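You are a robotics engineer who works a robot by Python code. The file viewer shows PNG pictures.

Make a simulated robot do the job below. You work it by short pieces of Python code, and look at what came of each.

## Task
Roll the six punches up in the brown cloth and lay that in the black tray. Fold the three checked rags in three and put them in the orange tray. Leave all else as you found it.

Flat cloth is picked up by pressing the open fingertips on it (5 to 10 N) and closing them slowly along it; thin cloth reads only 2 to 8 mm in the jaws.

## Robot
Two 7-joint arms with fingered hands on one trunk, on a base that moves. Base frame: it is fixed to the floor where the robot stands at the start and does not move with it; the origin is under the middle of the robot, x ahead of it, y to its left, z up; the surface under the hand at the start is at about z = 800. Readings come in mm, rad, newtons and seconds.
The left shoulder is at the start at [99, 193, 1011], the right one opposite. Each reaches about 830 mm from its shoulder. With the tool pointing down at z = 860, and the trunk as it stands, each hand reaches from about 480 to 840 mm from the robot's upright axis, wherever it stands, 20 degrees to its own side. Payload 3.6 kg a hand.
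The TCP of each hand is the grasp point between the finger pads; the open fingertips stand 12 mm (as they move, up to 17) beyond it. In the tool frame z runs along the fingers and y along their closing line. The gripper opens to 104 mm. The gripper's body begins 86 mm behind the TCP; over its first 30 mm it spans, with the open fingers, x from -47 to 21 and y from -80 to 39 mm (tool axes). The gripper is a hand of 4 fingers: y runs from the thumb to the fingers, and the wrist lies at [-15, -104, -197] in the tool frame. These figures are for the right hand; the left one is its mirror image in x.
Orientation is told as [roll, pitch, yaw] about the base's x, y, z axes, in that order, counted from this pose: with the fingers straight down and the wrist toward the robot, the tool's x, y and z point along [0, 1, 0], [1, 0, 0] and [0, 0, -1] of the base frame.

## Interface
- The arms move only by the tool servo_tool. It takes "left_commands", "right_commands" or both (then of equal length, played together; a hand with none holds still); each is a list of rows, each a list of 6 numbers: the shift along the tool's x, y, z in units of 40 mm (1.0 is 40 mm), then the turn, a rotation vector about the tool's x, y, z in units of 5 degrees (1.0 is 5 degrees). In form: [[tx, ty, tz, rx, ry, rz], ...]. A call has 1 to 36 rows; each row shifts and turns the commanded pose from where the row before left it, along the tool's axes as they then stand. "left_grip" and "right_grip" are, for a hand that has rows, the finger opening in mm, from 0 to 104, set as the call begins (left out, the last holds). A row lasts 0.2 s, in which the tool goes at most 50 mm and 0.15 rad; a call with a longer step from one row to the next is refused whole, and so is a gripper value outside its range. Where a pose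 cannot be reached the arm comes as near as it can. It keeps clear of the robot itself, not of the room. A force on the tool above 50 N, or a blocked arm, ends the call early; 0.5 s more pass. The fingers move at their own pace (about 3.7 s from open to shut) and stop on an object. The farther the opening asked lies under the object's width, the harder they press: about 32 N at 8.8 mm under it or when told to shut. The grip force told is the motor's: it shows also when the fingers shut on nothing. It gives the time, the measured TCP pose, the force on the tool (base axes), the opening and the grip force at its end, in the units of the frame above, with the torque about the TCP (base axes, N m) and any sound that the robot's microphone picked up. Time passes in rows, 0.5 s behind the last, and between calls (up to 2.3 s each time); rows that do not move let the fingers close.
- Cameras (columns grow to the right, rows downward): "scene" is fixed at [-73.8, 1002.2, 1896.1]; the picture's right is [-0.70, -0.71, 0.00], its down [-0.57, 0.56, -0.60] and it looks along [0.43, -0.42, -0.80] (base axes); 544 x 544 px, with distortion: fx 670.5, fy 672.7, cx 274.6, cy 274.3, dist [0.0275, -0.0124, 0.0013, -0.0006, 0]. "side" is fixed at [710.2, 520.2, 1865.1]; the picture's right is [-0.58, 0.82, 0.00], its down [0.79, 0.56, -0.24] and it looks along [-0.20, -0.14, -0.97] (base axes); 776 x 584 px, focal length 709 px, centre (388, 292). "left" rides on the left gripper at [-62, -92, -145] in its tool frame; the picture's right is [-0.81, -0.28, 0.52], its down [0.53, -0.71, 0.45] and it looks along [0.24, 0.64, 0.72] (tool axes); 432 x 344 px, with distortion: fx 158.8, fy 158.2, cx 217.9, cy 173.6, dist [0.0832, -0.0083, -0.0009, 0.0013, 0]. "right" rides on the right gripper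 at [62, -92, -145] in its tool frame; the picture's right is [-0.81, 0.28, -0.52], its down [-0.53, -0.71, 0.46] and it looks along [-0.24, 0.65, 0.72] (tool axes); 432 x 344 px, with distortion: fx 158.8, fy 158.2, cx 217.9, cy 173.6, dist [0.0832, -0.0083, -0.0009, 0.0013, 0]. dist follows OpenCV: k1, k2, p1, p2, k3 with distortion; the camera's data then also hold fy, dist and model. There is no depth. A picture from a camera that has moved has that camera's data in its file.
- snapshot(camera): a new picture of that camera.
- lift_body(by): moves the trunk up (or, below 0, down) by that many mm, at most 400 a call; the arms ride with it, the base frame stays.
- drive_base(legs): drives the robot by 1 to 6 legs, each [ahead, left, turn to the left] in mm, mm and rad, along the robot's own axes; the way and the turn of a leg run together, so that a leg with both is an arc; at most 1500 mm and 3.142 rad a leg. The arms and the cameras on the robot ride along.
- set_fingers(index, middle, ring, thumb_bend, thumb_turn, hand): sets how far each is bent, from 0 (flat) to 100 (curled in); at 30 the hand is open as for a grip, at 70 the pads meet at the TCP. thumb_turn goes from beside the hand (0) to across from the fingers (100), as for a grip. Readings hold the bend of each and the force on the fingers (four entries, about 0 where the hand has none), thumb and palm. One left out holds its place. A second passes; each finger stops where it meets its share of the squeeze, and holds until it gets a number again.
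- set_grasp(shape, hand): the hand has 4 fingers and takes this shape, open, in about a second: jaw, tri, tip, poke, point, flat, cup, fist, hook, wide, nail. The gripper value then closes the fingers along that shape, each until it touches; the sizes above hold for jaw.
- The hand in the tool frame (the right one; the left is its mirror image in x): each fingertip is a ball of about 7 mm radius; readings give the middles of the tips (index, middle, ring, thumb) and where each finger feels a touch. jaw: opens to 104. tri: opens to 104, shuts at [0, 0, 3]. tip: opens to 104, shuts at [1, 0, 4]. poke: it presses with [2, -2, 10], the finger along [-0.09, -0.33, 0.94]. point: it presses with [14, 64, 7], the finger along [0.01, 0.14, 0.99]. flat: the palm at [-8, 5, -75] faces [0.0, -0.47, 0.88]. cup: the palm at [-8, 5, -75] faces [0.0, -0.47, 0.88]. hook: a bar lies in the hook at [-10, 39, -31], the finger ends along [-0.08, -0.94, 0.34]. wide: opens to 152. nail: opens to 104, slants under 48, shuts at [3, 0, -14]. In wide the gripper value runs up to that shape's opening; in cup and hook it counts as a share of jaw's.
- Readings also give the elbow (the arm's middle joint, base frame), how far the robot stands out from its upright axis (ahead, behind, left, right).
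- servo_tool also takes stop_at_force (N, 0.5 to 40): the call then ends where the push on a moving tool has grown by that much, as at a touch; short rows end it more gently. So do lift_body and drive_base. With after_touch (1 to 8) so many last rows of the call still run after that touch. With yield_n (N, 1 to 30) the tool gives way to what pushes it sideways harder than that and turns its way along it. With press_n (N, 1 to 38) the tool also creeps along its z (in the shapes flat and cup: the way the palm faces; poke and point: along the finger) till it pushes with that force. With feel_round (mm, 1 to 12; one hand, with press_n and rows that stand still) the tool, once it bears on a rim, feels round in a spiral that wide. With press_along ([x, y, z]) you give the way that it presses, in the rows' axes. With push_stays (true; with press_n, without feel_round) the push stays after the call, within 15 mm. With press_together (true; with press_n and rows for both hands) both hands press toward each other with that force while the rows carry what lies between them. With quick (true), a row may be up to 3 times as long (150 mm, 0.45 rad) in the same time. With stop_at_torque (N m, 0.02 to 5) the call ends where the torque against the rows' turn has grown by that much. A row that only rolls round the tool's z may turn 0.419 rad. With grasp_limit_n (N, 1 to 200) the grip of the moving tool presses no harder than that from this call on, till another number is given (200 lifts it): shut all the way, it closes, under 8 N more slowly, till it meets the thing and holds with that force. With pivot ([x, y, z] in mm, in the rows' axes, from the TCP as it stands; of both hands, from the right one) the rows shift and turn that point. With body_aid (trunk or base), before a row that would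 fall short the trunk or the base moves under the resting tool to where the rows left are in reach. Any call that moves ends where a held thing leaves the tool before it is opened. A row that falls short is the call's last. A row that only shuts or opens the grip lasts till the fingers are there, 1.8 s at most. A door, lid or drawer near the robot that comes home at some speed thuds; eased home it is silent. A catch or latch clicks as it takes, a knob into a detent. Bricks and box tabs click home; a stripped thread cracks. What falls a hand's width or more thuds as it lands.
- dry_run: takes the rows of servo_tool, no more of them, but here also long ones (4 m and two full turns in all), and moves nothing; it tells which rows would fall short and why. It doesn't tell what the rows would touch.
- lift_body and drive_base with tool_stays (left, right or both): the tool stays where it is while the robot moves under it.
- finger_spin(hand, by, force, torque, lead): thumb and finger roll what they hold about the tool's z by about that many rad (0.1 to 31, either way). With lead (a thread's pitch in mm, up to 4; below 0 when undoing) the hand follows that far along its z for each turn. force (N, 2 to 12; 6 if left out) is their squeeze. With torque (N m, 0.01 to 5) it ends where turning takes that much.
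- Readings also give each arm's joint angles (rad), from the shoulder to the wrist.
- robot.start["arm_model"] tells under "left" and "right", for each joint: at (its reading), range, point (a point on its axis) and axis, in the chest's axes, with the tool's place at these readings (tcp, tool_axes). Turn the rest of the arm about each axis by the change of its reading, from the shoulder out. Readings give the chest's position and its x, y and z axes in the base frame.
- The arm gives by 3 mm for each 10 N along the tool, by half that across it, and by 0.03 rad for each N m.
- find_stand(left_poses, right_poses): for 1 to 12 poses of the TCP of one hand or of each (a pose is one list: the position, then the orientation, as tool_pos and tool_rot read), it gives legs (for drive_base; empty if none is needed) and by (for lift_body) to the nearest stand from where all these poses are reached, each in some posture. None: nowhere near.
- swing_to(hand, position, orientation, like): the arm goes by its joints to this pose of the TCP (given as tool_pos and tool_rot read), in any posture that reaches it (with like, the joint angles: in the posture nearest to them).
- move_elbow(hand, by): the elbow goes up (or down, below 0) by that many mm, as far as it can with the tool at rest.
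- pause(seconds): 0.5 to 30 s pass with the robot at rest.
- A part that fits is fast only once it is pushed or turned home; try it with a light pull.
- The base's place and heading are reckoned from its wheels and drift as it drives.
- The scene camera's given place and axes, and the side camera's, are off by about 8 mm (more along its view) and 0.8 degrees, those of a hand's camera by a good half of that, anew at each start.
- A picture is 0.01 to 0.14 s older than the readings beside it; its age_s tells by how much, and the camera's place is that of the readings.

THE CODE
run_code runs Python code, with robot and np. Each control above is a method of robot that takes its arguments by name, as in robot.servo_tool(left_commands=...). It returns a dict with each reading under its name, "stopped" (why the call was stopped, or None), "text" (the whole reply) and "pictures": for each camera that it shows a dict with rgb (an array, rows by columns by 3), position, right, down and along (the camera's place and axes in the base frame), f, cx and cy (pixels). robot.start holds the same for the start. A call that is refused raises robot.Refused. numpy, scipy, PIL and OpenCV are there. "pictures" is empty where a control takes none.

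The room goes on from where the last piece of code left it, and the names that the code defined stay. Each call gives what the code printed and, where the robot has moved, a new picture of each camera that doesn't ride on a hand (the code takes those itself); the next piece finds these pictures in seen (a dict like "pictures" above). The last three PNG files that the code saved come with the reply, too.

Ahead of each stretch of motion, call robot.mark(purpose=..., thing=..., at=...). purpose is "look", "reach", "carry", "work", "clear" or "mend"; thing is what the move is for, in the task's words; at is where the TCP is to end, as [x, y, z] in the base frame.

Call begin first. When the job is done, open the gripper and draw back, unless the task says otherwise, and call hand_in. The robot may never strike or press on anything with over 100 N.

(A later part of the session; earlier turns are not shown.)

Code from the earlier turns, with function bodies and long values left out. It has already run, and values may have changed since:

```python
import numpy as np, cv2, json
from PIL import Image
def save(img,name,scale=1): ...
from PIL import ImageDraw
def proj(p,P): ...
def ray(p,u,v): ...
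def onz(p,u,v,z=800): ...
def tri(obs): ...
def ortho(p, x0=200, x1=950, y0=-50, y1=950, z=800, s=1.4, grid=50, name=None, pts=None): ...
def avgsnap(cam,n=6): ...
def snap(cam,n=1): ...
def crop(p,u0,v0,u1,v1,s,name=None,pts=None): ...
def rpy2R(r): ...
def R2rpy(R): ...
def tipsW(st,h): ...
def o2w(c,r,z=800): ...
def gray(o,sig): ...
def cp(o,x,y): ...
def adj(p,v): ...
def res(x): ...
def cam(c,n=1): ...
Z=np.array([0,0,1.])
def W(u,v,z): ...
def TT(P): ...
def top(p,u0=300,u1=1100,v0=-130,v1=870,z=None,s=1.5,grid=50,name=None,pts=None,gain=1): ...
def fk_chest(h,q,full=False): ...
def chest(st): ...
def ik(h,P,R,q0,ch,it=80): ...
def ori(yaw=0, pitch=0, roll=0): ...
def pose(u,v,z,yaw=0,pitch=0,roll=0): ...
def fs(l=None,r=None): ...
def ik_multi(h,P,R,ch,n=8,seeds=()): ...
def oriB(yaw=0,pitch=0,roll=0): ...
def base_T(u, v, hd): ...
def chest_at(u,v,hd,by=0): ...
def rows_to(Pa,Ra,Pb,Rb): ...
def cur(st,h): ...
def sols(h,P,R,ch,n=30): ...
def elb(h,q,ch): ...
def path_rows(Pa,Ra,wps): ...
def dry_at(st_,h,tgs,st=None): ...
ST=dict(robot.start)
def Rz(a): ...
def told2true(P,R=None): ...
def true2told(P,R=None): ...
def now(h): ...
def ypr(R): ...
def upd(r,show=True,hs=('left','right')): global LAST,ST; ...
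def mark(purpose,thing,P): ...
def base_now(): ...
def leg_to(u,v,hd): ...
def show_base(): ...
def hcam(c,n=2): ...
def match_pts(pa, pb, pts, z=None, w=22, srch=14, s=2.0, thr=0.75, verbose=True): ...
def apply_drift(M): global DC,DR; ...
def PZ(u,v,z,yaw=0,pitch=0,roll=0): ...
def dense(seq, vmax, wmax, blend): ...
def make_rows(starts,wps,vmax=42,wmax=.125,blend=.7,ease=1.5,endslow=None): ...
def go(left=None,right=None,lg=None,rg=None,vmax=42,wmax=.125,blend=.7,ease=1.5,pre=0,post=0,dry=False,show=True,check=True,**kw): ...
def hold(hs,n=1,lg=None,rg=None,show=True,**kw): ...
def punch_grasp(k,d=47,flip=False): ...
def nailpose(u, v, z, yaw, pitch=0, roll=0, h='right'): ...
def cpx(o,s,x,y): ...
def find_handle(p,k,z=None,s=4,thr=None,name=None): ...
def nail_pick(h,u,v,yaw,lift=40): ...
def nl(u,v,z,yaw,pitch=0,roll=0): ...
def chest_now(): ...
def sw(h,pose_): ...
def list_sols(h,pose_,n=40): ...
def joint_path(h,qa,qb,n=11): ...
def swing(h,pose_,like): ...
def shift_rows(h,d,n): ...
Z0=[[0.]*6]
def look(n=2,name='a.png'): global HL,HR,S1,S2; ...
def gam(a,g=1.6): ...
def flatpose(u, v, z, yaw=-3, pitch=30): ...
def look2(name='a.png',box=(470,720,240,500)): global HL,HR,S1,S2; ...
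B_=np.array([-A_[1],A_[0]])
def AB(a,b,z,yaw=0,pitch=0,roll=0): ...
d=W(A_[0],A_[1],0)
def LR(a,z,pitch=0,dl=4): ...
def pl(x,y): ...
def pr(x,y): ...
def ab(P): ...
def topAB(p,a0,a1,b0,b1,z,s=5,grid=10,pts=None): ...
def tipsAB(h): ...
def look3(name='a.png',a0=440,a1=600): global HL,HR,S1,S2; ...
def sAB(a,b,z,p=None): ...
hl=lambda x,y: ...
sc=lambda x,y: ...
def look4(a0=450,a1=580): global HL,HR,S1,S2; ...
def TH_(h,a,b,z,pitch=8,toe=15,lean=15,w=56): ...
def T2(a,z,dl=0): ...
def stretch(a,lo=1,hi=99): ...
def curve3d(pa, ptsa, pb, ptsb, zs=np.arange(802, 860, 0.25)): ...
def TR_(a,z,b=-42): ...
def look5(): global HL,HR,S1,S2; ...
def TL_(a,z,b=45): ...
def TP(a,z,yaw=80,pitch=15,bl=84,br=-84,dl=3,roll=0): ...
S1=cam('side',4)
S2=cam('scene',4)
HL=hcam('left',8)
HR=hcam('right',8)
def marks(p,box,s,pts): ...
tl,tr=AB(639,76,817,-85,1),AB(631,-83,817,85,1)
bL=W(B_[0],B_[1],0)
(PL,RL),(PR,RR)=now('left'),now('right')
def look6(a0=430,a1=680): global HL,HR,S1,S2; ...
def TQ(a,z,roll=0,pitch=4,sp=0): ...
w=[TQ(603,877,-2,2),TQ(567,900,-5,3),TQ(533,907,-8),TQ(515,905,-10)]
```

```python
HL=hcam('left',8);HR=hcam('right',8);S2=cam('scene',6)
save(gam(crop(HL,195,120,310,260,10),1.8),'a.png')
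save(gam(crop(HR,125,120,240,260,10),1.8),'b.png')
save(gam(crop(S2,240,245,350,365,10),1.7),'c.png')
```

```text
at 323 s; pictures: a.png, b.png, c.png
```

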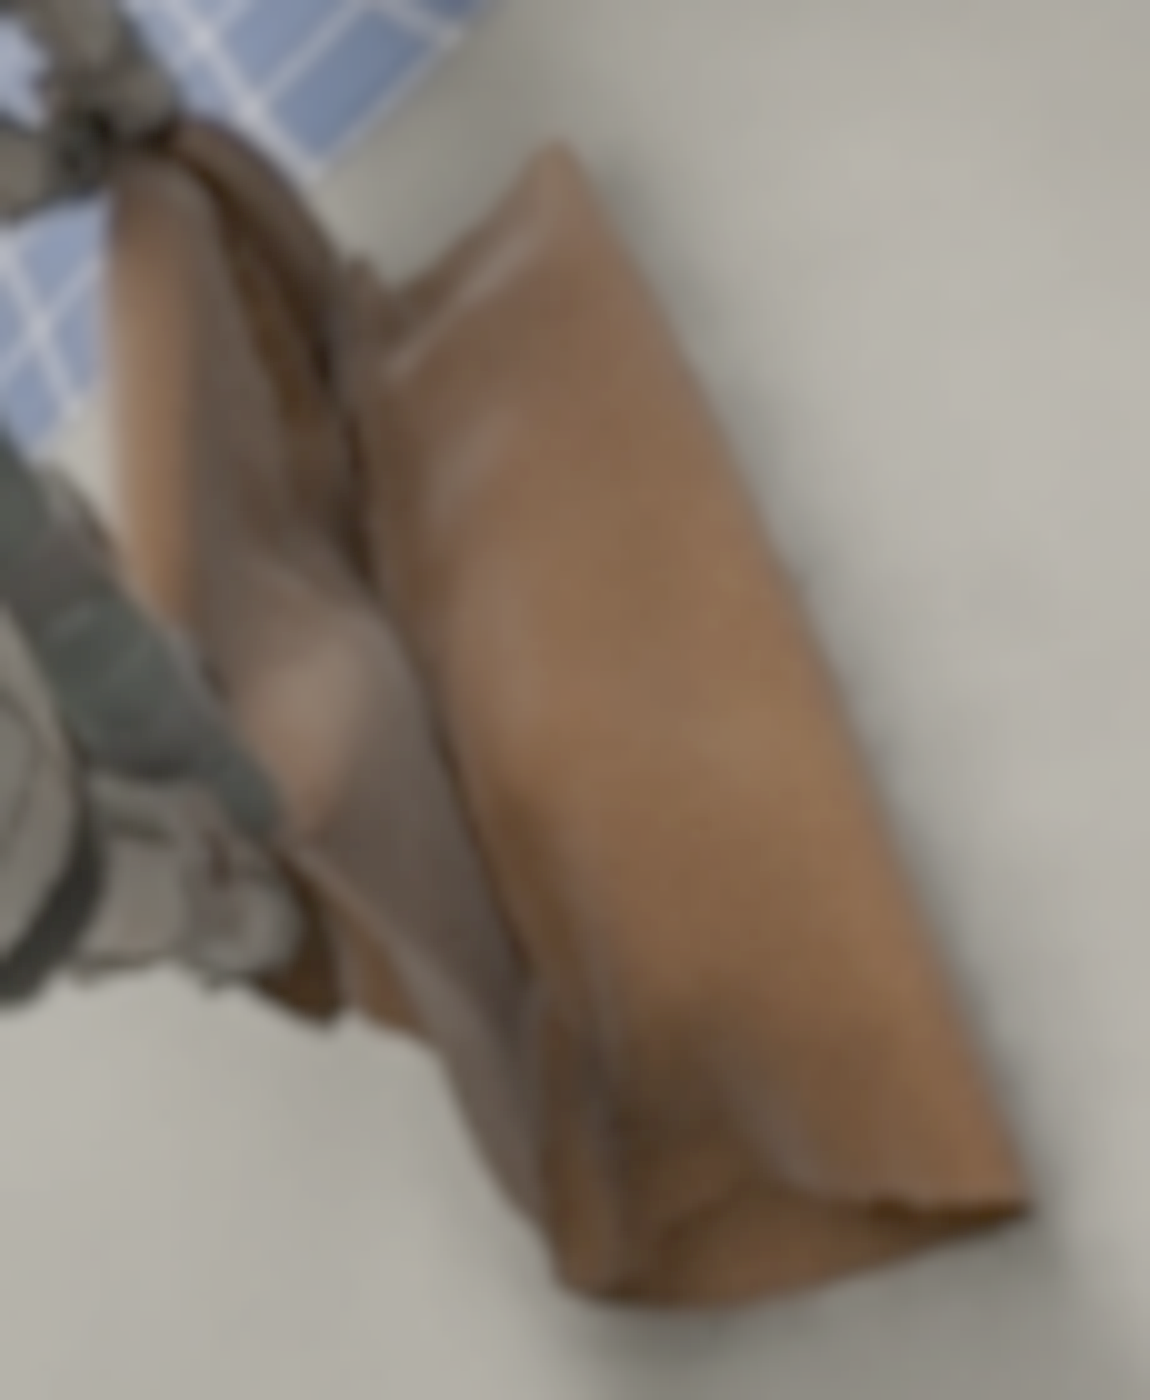

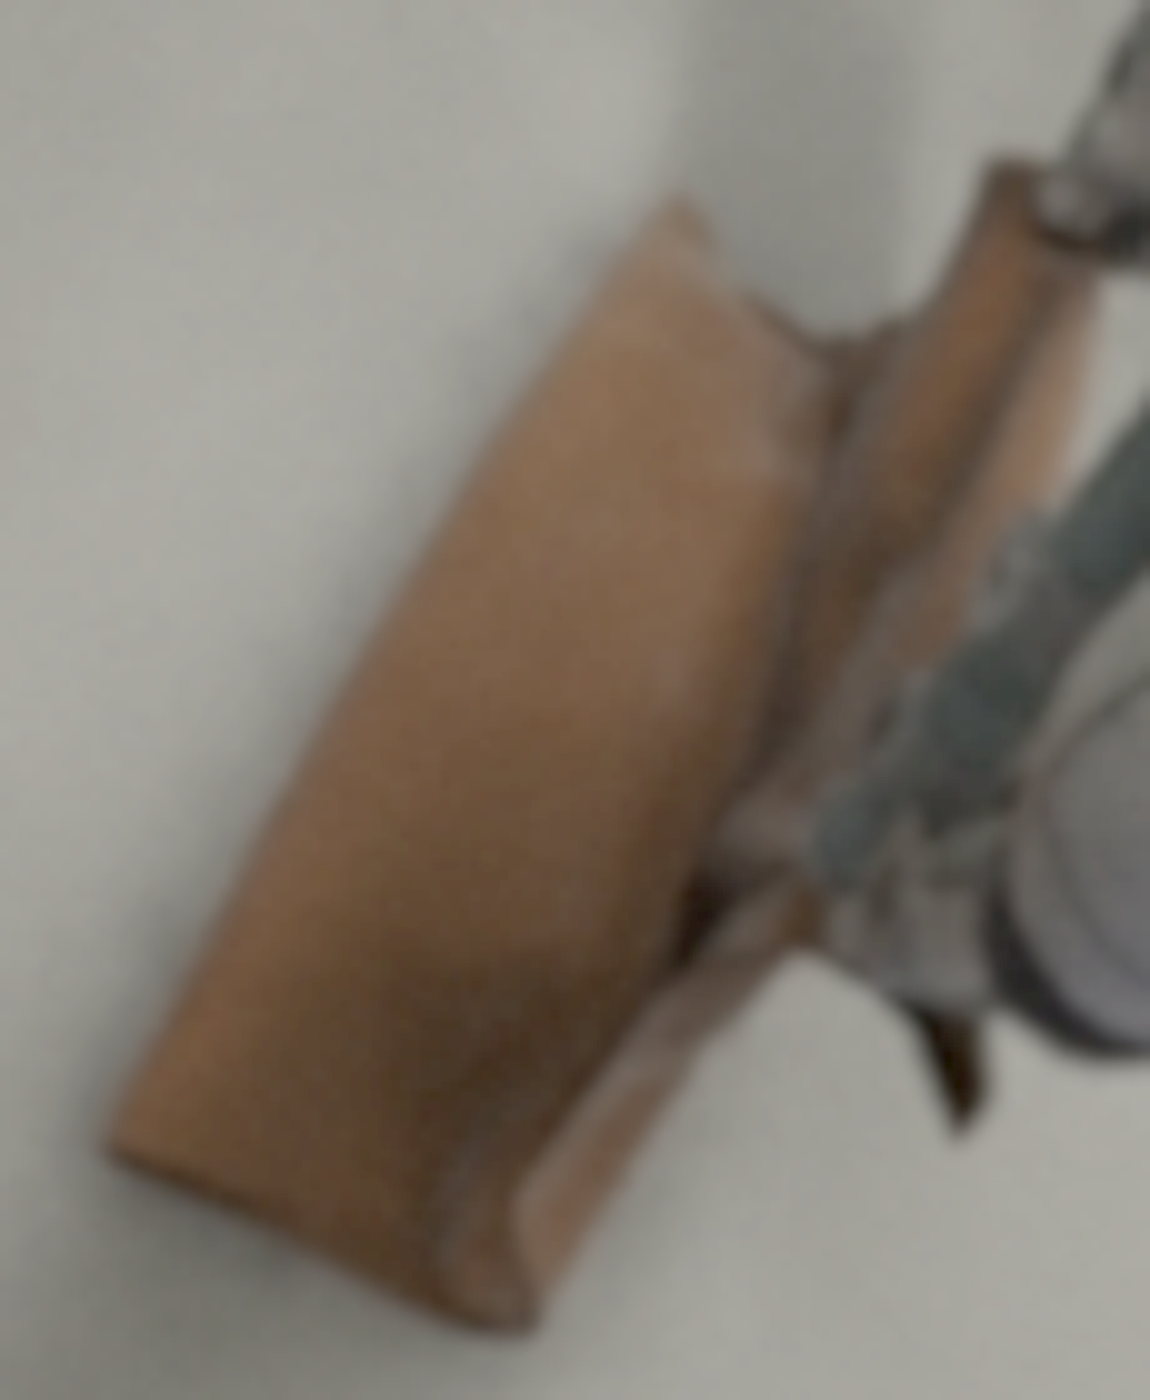

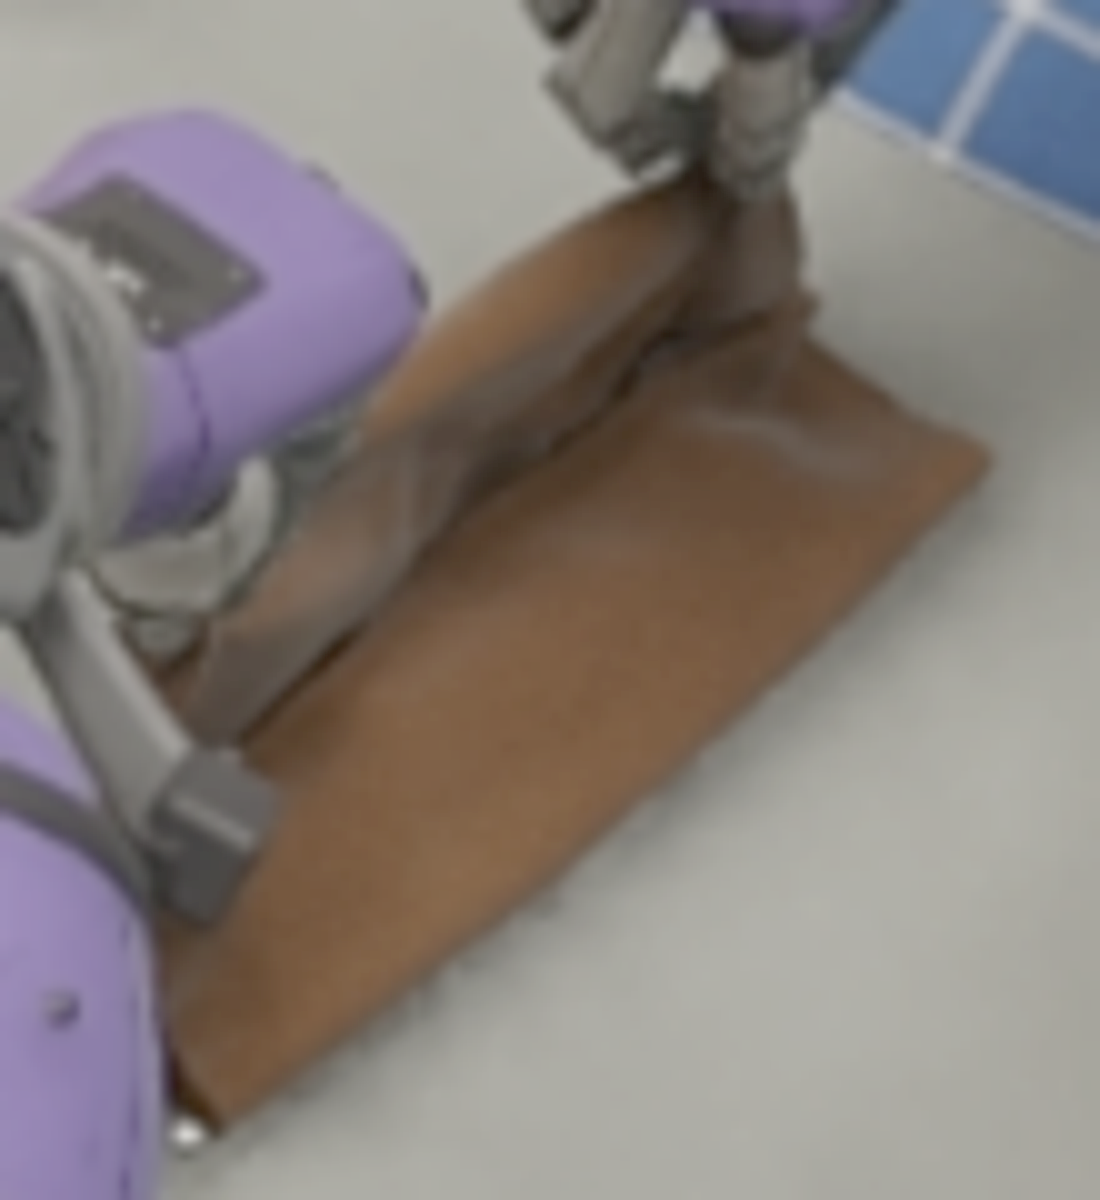

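```python
w=[TQ(509,916,-11),TQ(497,921,-13)]
mark('work','brown cloth',w[-1][1][0])
go(left=[x[0] for x in w],right=[x[1] for x in w],vmax=6,ease=0,blend=.5)
print(ST['left_fingertips'],ST['right_fingertips'])
look6(420,600)
```

```text
t 324.1 stopped: None
  left uvz [510.4 440.3 920.3] ypr [-93.5   4.2  13. ] w 0.0 g 14.2 F [-0.6 -0.7 -1.3] ff [0.0, 0.0, 0.0, 0.1, 0.1, 0.0] elb [ 325.  798. 1076.] q [1.475, 0.808, -1.152, 1.974, 1.466, -1.0, -0.689]
  right uvz [482.7 298.4 921.1] ypr [ 76.5   4.1 -13.1] w 0.0 g 14.3 F [-0.9 -0.5 -0.6] ff [0.0, 0.0, 0.1, 0.0, 0.1, 0.1] elb [ 269.  -52. 1096.] q [1.408, 1.051, -1.147, 2.222, 1.234, -0.897, -0.305]
  extra {"left joints allow a turn about the tool's z of": [2.967, -2.618], "right joints allow a turn about the tool's z of": [2.618, -3.491]}
[[-2.8, 5.4, 5.1], [11.6, 4.4, 6.2], [27.9, -0.2, 0.4], [1.7, -7.6, 3.6]] [[5.4, -0.8, 3.6], [-11.5, 3.3, 3.4], [-27.9, -1.0, -0.2], [-1.2, -7.0, 3.0]]
at 324 s; pictures: scene, side, a.png, b.png
```

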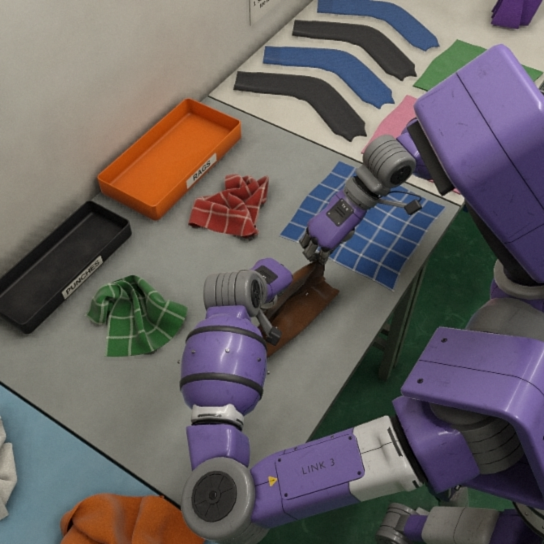

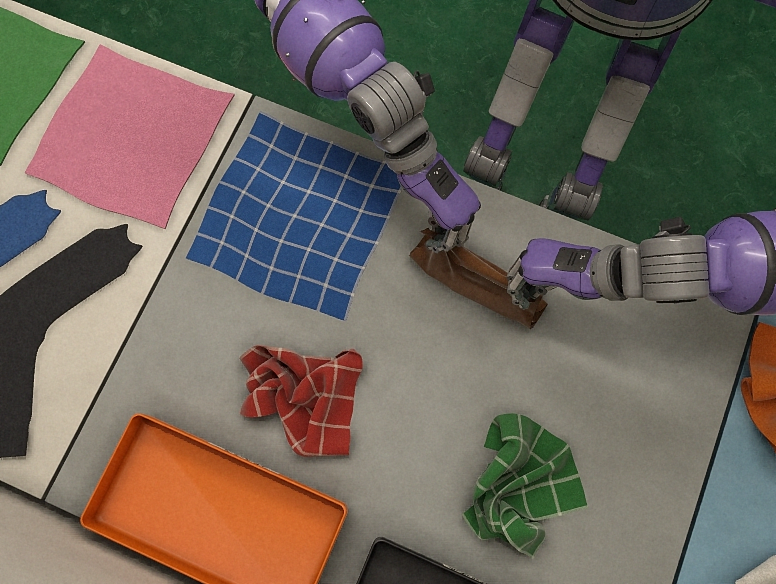

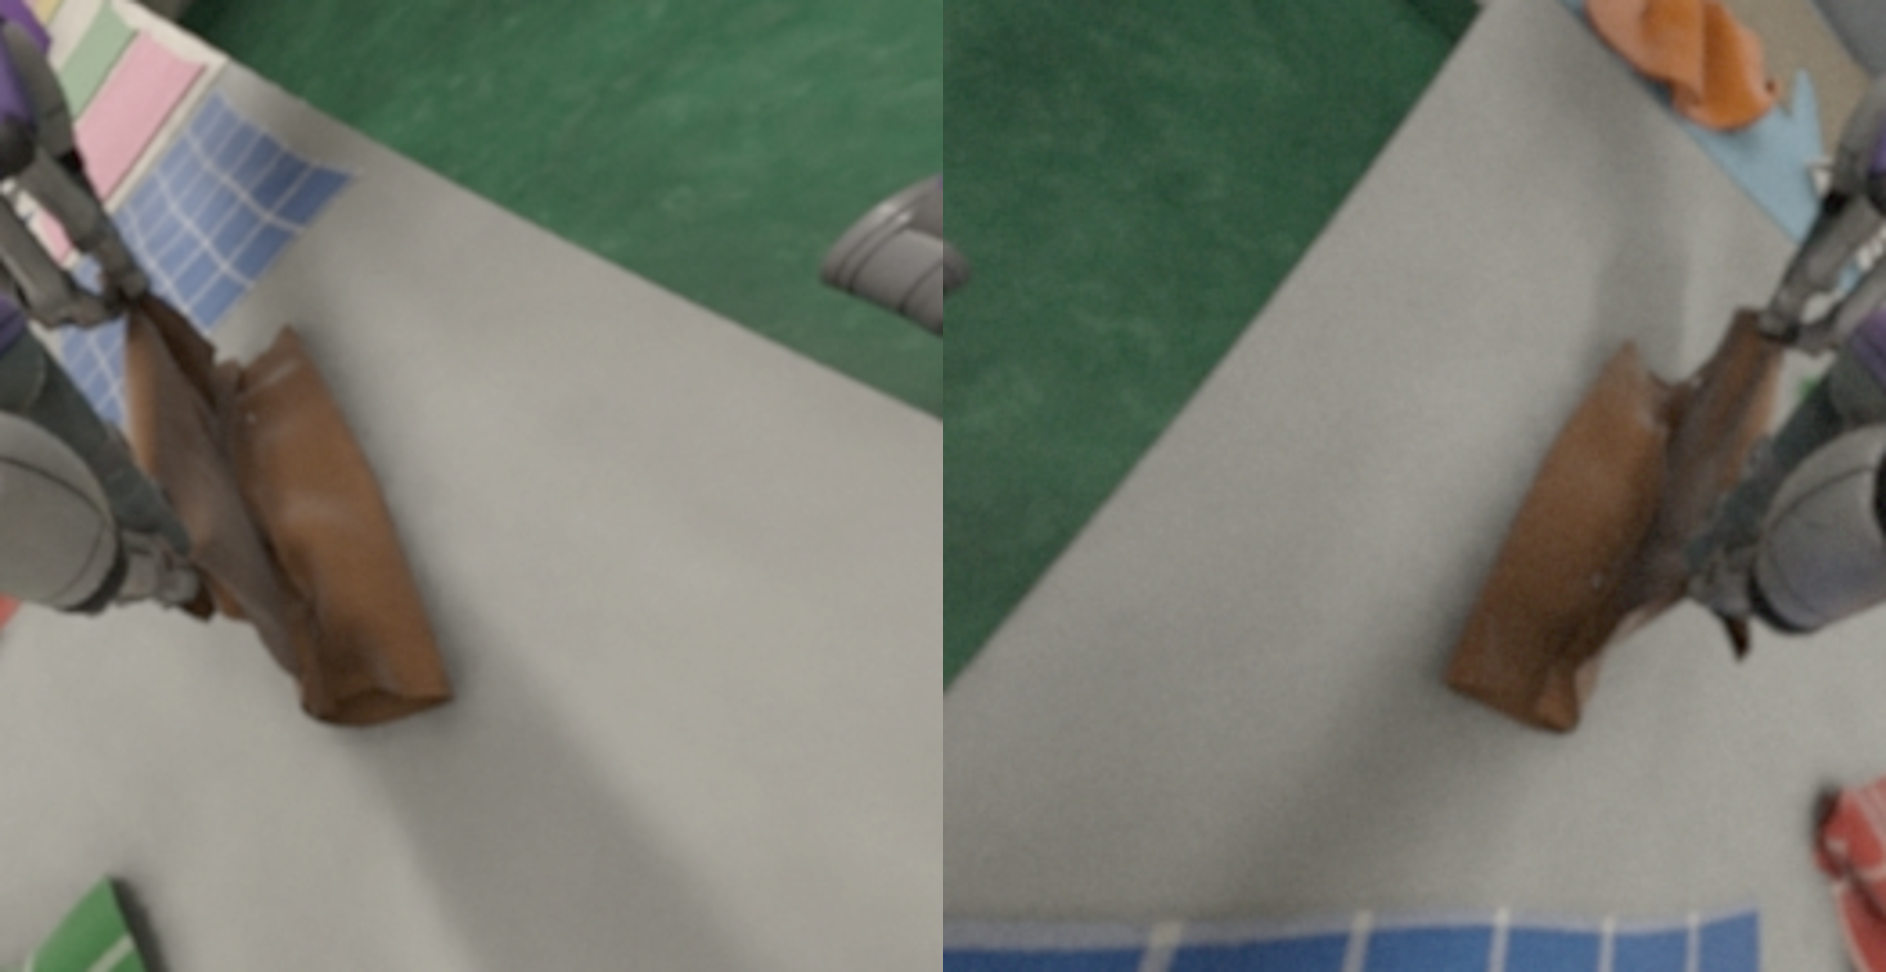

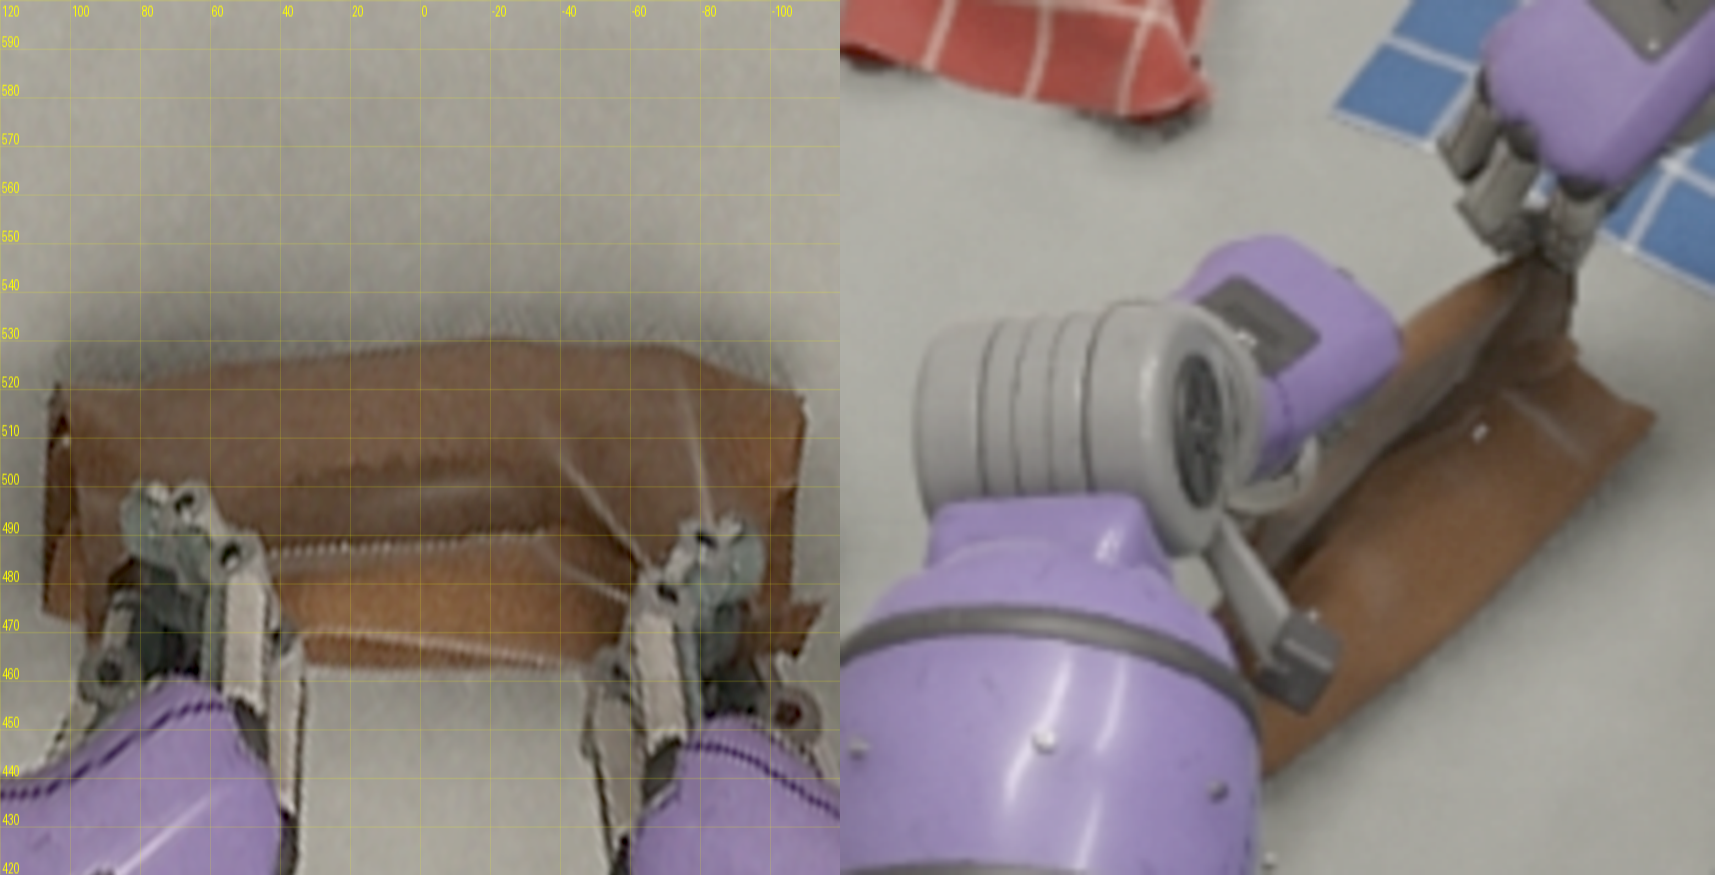

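```python
def TQ2(a,z,roll=0,pitch=4,dl=5): return AB(a+dl,69,z,-85,pitch,-roll),AB(a-dl,-75,z,85,pitch,roll)
w=[TQ2(460,906,-15),TQ2(435,874,-15),TQ2(426,845,-14),TQ2(426,822,-12)]
mark('work','brown cloth',w[-1][1][0])
go(left=[x[0] for x in w],right=[x[1] for x in w],vmax=11,ease=1,blend=.6)
print(ST['left_fingertips'],ST['right_fingertips'])
def look7(a0=390,a1=570):
    global HL,HR,S1,S2
    HL=hcam('left',2);HR=hcam('right',2);S1=cam('side',2);S2=cam('scene',2)
    save(np.hstack([gam(crop(HL,60,60,320,320,3.6),1.5),gam(crop(HR,110,60,370,320,3.6),1.5)]),'a.png')
    save(np.hstack([cv2.resize(topAB(S1,a0,a1,-120,120,818,4.5),(1080,810)),cv2.resize(gam(crop(S2,225,245,375,395,6),1.6),(810,810))]),'b.png')
look7()
```

```text
t 327.5 stopped: None
  left uvz [442.2 450.2 821.7] ypr [-93.3   4.1  12. ] w 0.0 g 13.8 F [-0.5 -0.8  0. ] ff [0.1, 0.0, 0.1, 0.0, 0.0, 0.0] elb [ 278.  818. 1044.] q [1.246, 0.901, -1.269, 2.082, 1.241, -0.794, -0.668]
  right uvz [411.3 309.1 822.1] ypr [ 76.4   4.  -12.1] w 0.0 g 13.6 F [-0.6  0.   0.1] ff [0.0, 0.1, 0.0, 0.0, 0.0, 0.0] elb [ 232.  -55. 1060.] q [1.141, 1.073, -1.288, 2.297, 0.81, -0.723, -0.141]
  extra {"left joints allow a turn about the tool's z of": [4.014, -2.967], "right joints allow a turn about the tool's z of": [2.443, -4.363]}
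[[-2.8, 5.4, 5.1], [11.6, 4.4, 6.2], [27.9, -0.2, 0.4], [1.7, -7.6, 3.6]] [[5.4, -0.8, 3.6], [-11.5, 3.3, 3.4], [-27.9, -1.0, -0.2], [-1.2, -7.0, 3.0]]
at 328 s; pictures: scene, side, a.png, b.png
```

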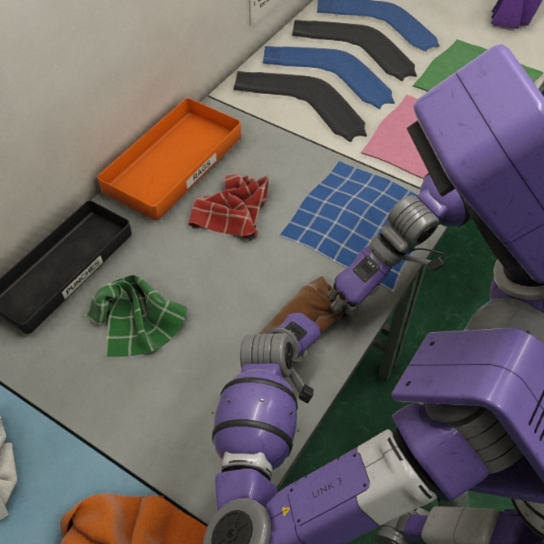

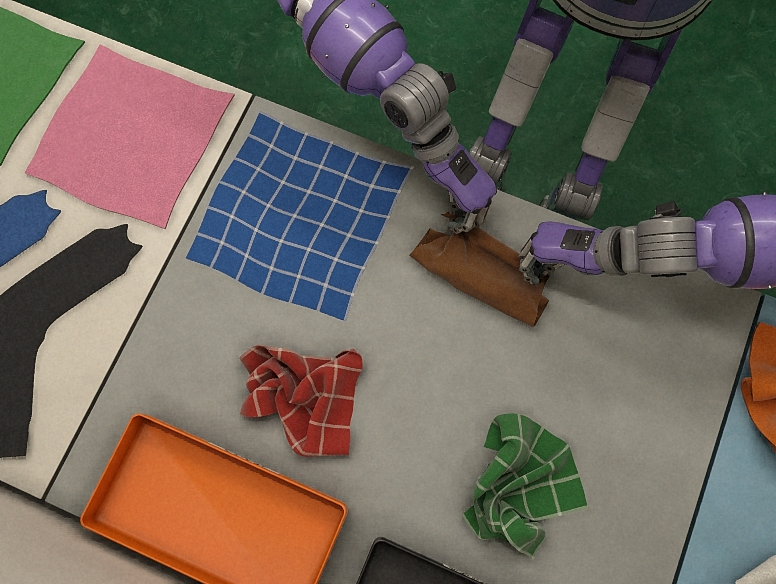

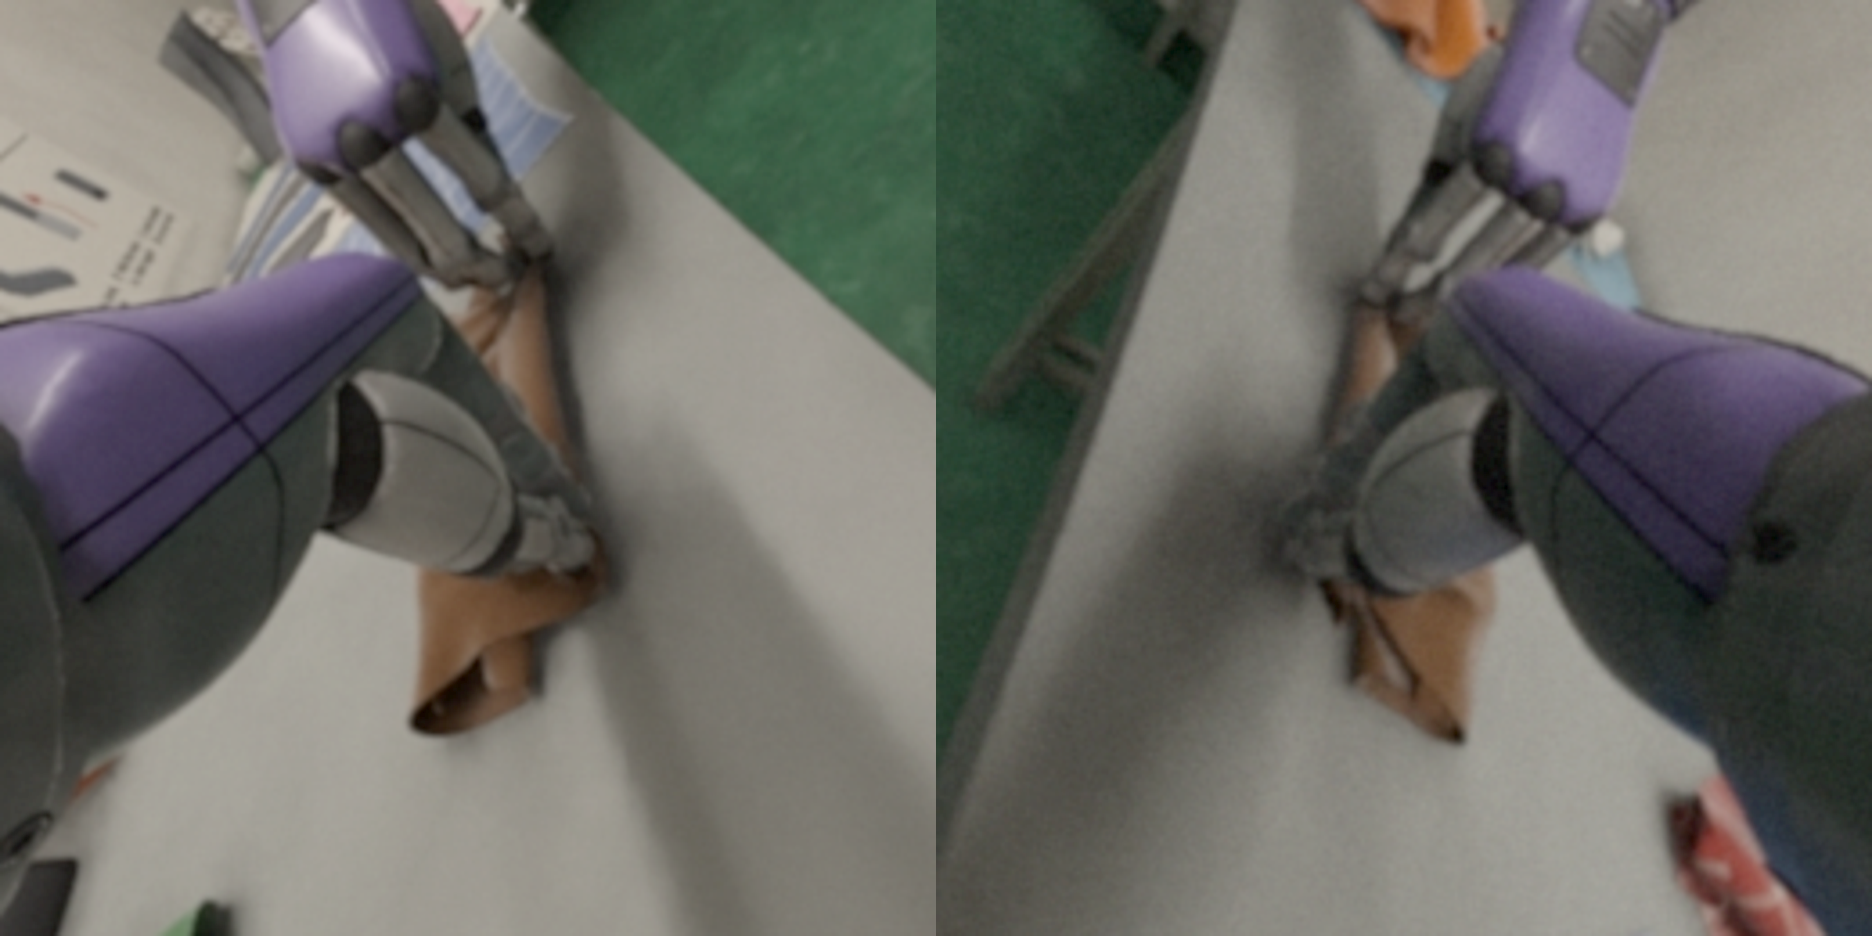

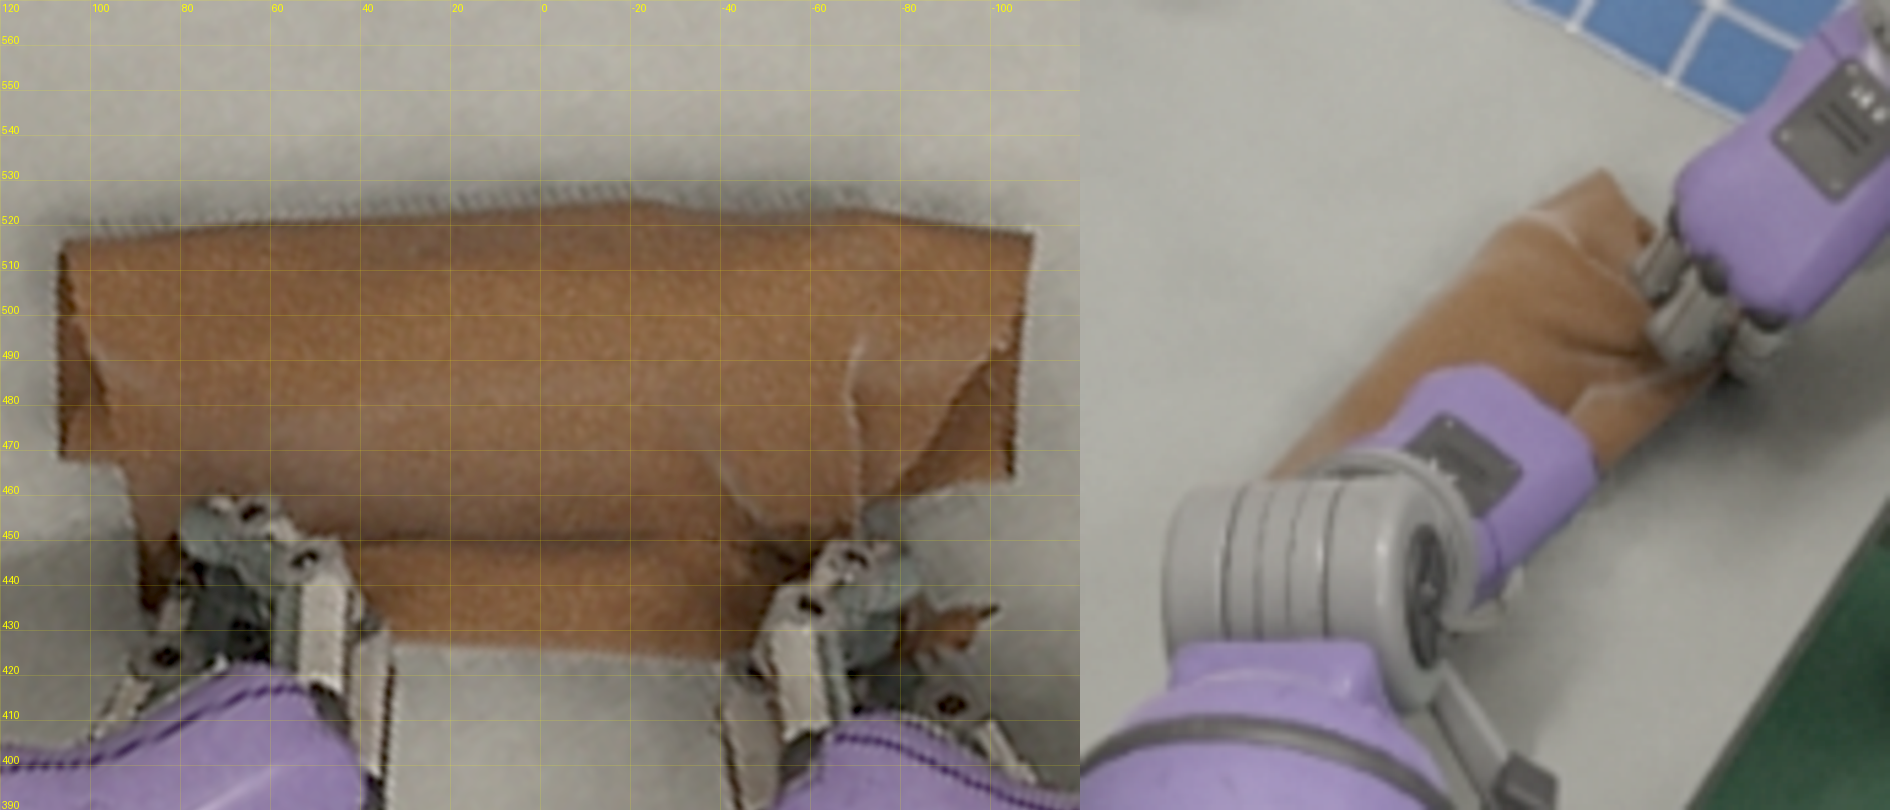

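```python
w=[TQ2(426,820,-38,4)]
print(go(left=[x[0] for x in w],right=[x[1] for x in w],dry=True))
w2=w+[TQ2(428,838,-30,4),TQ2(466,846,-24,4),TQ2(466,826,-24,4),TQ2(400,815,-24,4)]
print(go(left=[x[0] for x in w2],right=[x[1] for x in w2],dry=True))
```

```text
6 rows ok
{}
10 rows ok
{}
at 328 s; pictures: scene, side
```

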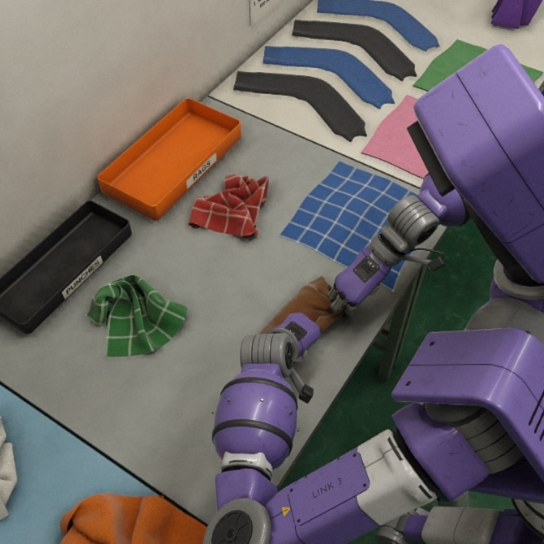

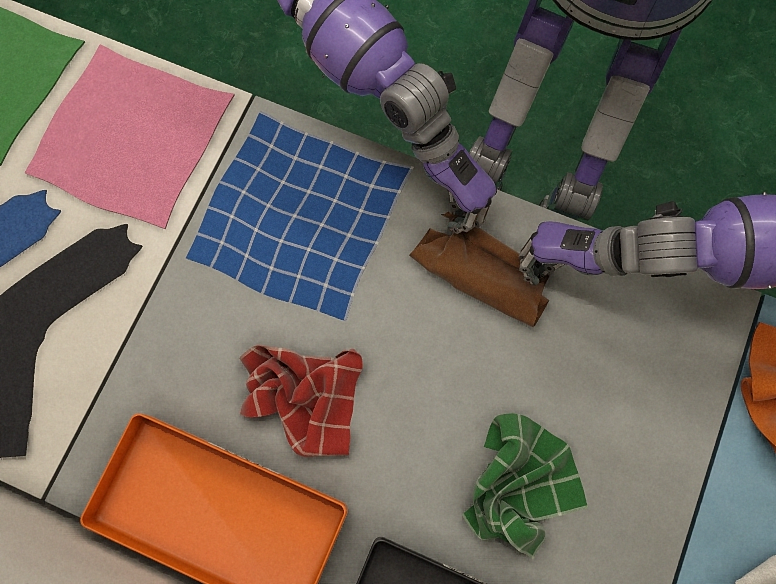

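```python
w=[TQ2(426,819,-38,4)]
mark('work','brown cloth',w[-1][1][0])
go(left=[x[0] for x in w],right=[x[1] for x in w],show=False)
S1=cam('side',2);t1=topAB(S1,390,550,-120,120,818,3.7)
mark('clear','brown cloth',TQ2(440,846,-30,4)[1][0])
hold(['left','right'],2,lg=22,rg=22,show=False)
w=[TQ2(426,838,-35,4),TQ2(442,848,-30,4)]
go(left=[x[0] for x in w],right=[x[1] for x in w],vmax=14)
look7()
save(t1,'c.png')
```

```text
t 332.0 stopped: None
  left uvz [457.3 447.3 848.3] ypr [-93.8   3.9  30.3] w 23.5 g 0.1 F [-1.3 -0.2 -0.9] ff [0.1, 0.1, 0.1, 0.1, 0.0, 0.1] elb [ 254.  830. 1038.] q [1.134, 0.955, -1.21, 2.25, 0.798, -0.705, -0.527]
  right uvz [426.8 307.5 847.9] ypr [ 76.5   3.7 -30.1] w 22.1 g 0.1 F [-1.6 -0.2 -0.4] ff [0.0, 0.0, 0.0, 0.0, 0.1, 0.0] elb [ 213.  -54. 1044.] q [0.983, 1.066, -1.196, 2.44, 0.316, -0.826, -0.007]
  extra {"left joints allow a turn about the tool's z of": [4.189, -1.745], "right joints allow a turn about the tool's z of": [2.269, -4.363]}
at 332 s; pictures: scene, side, a.png, b.png, c.png
```

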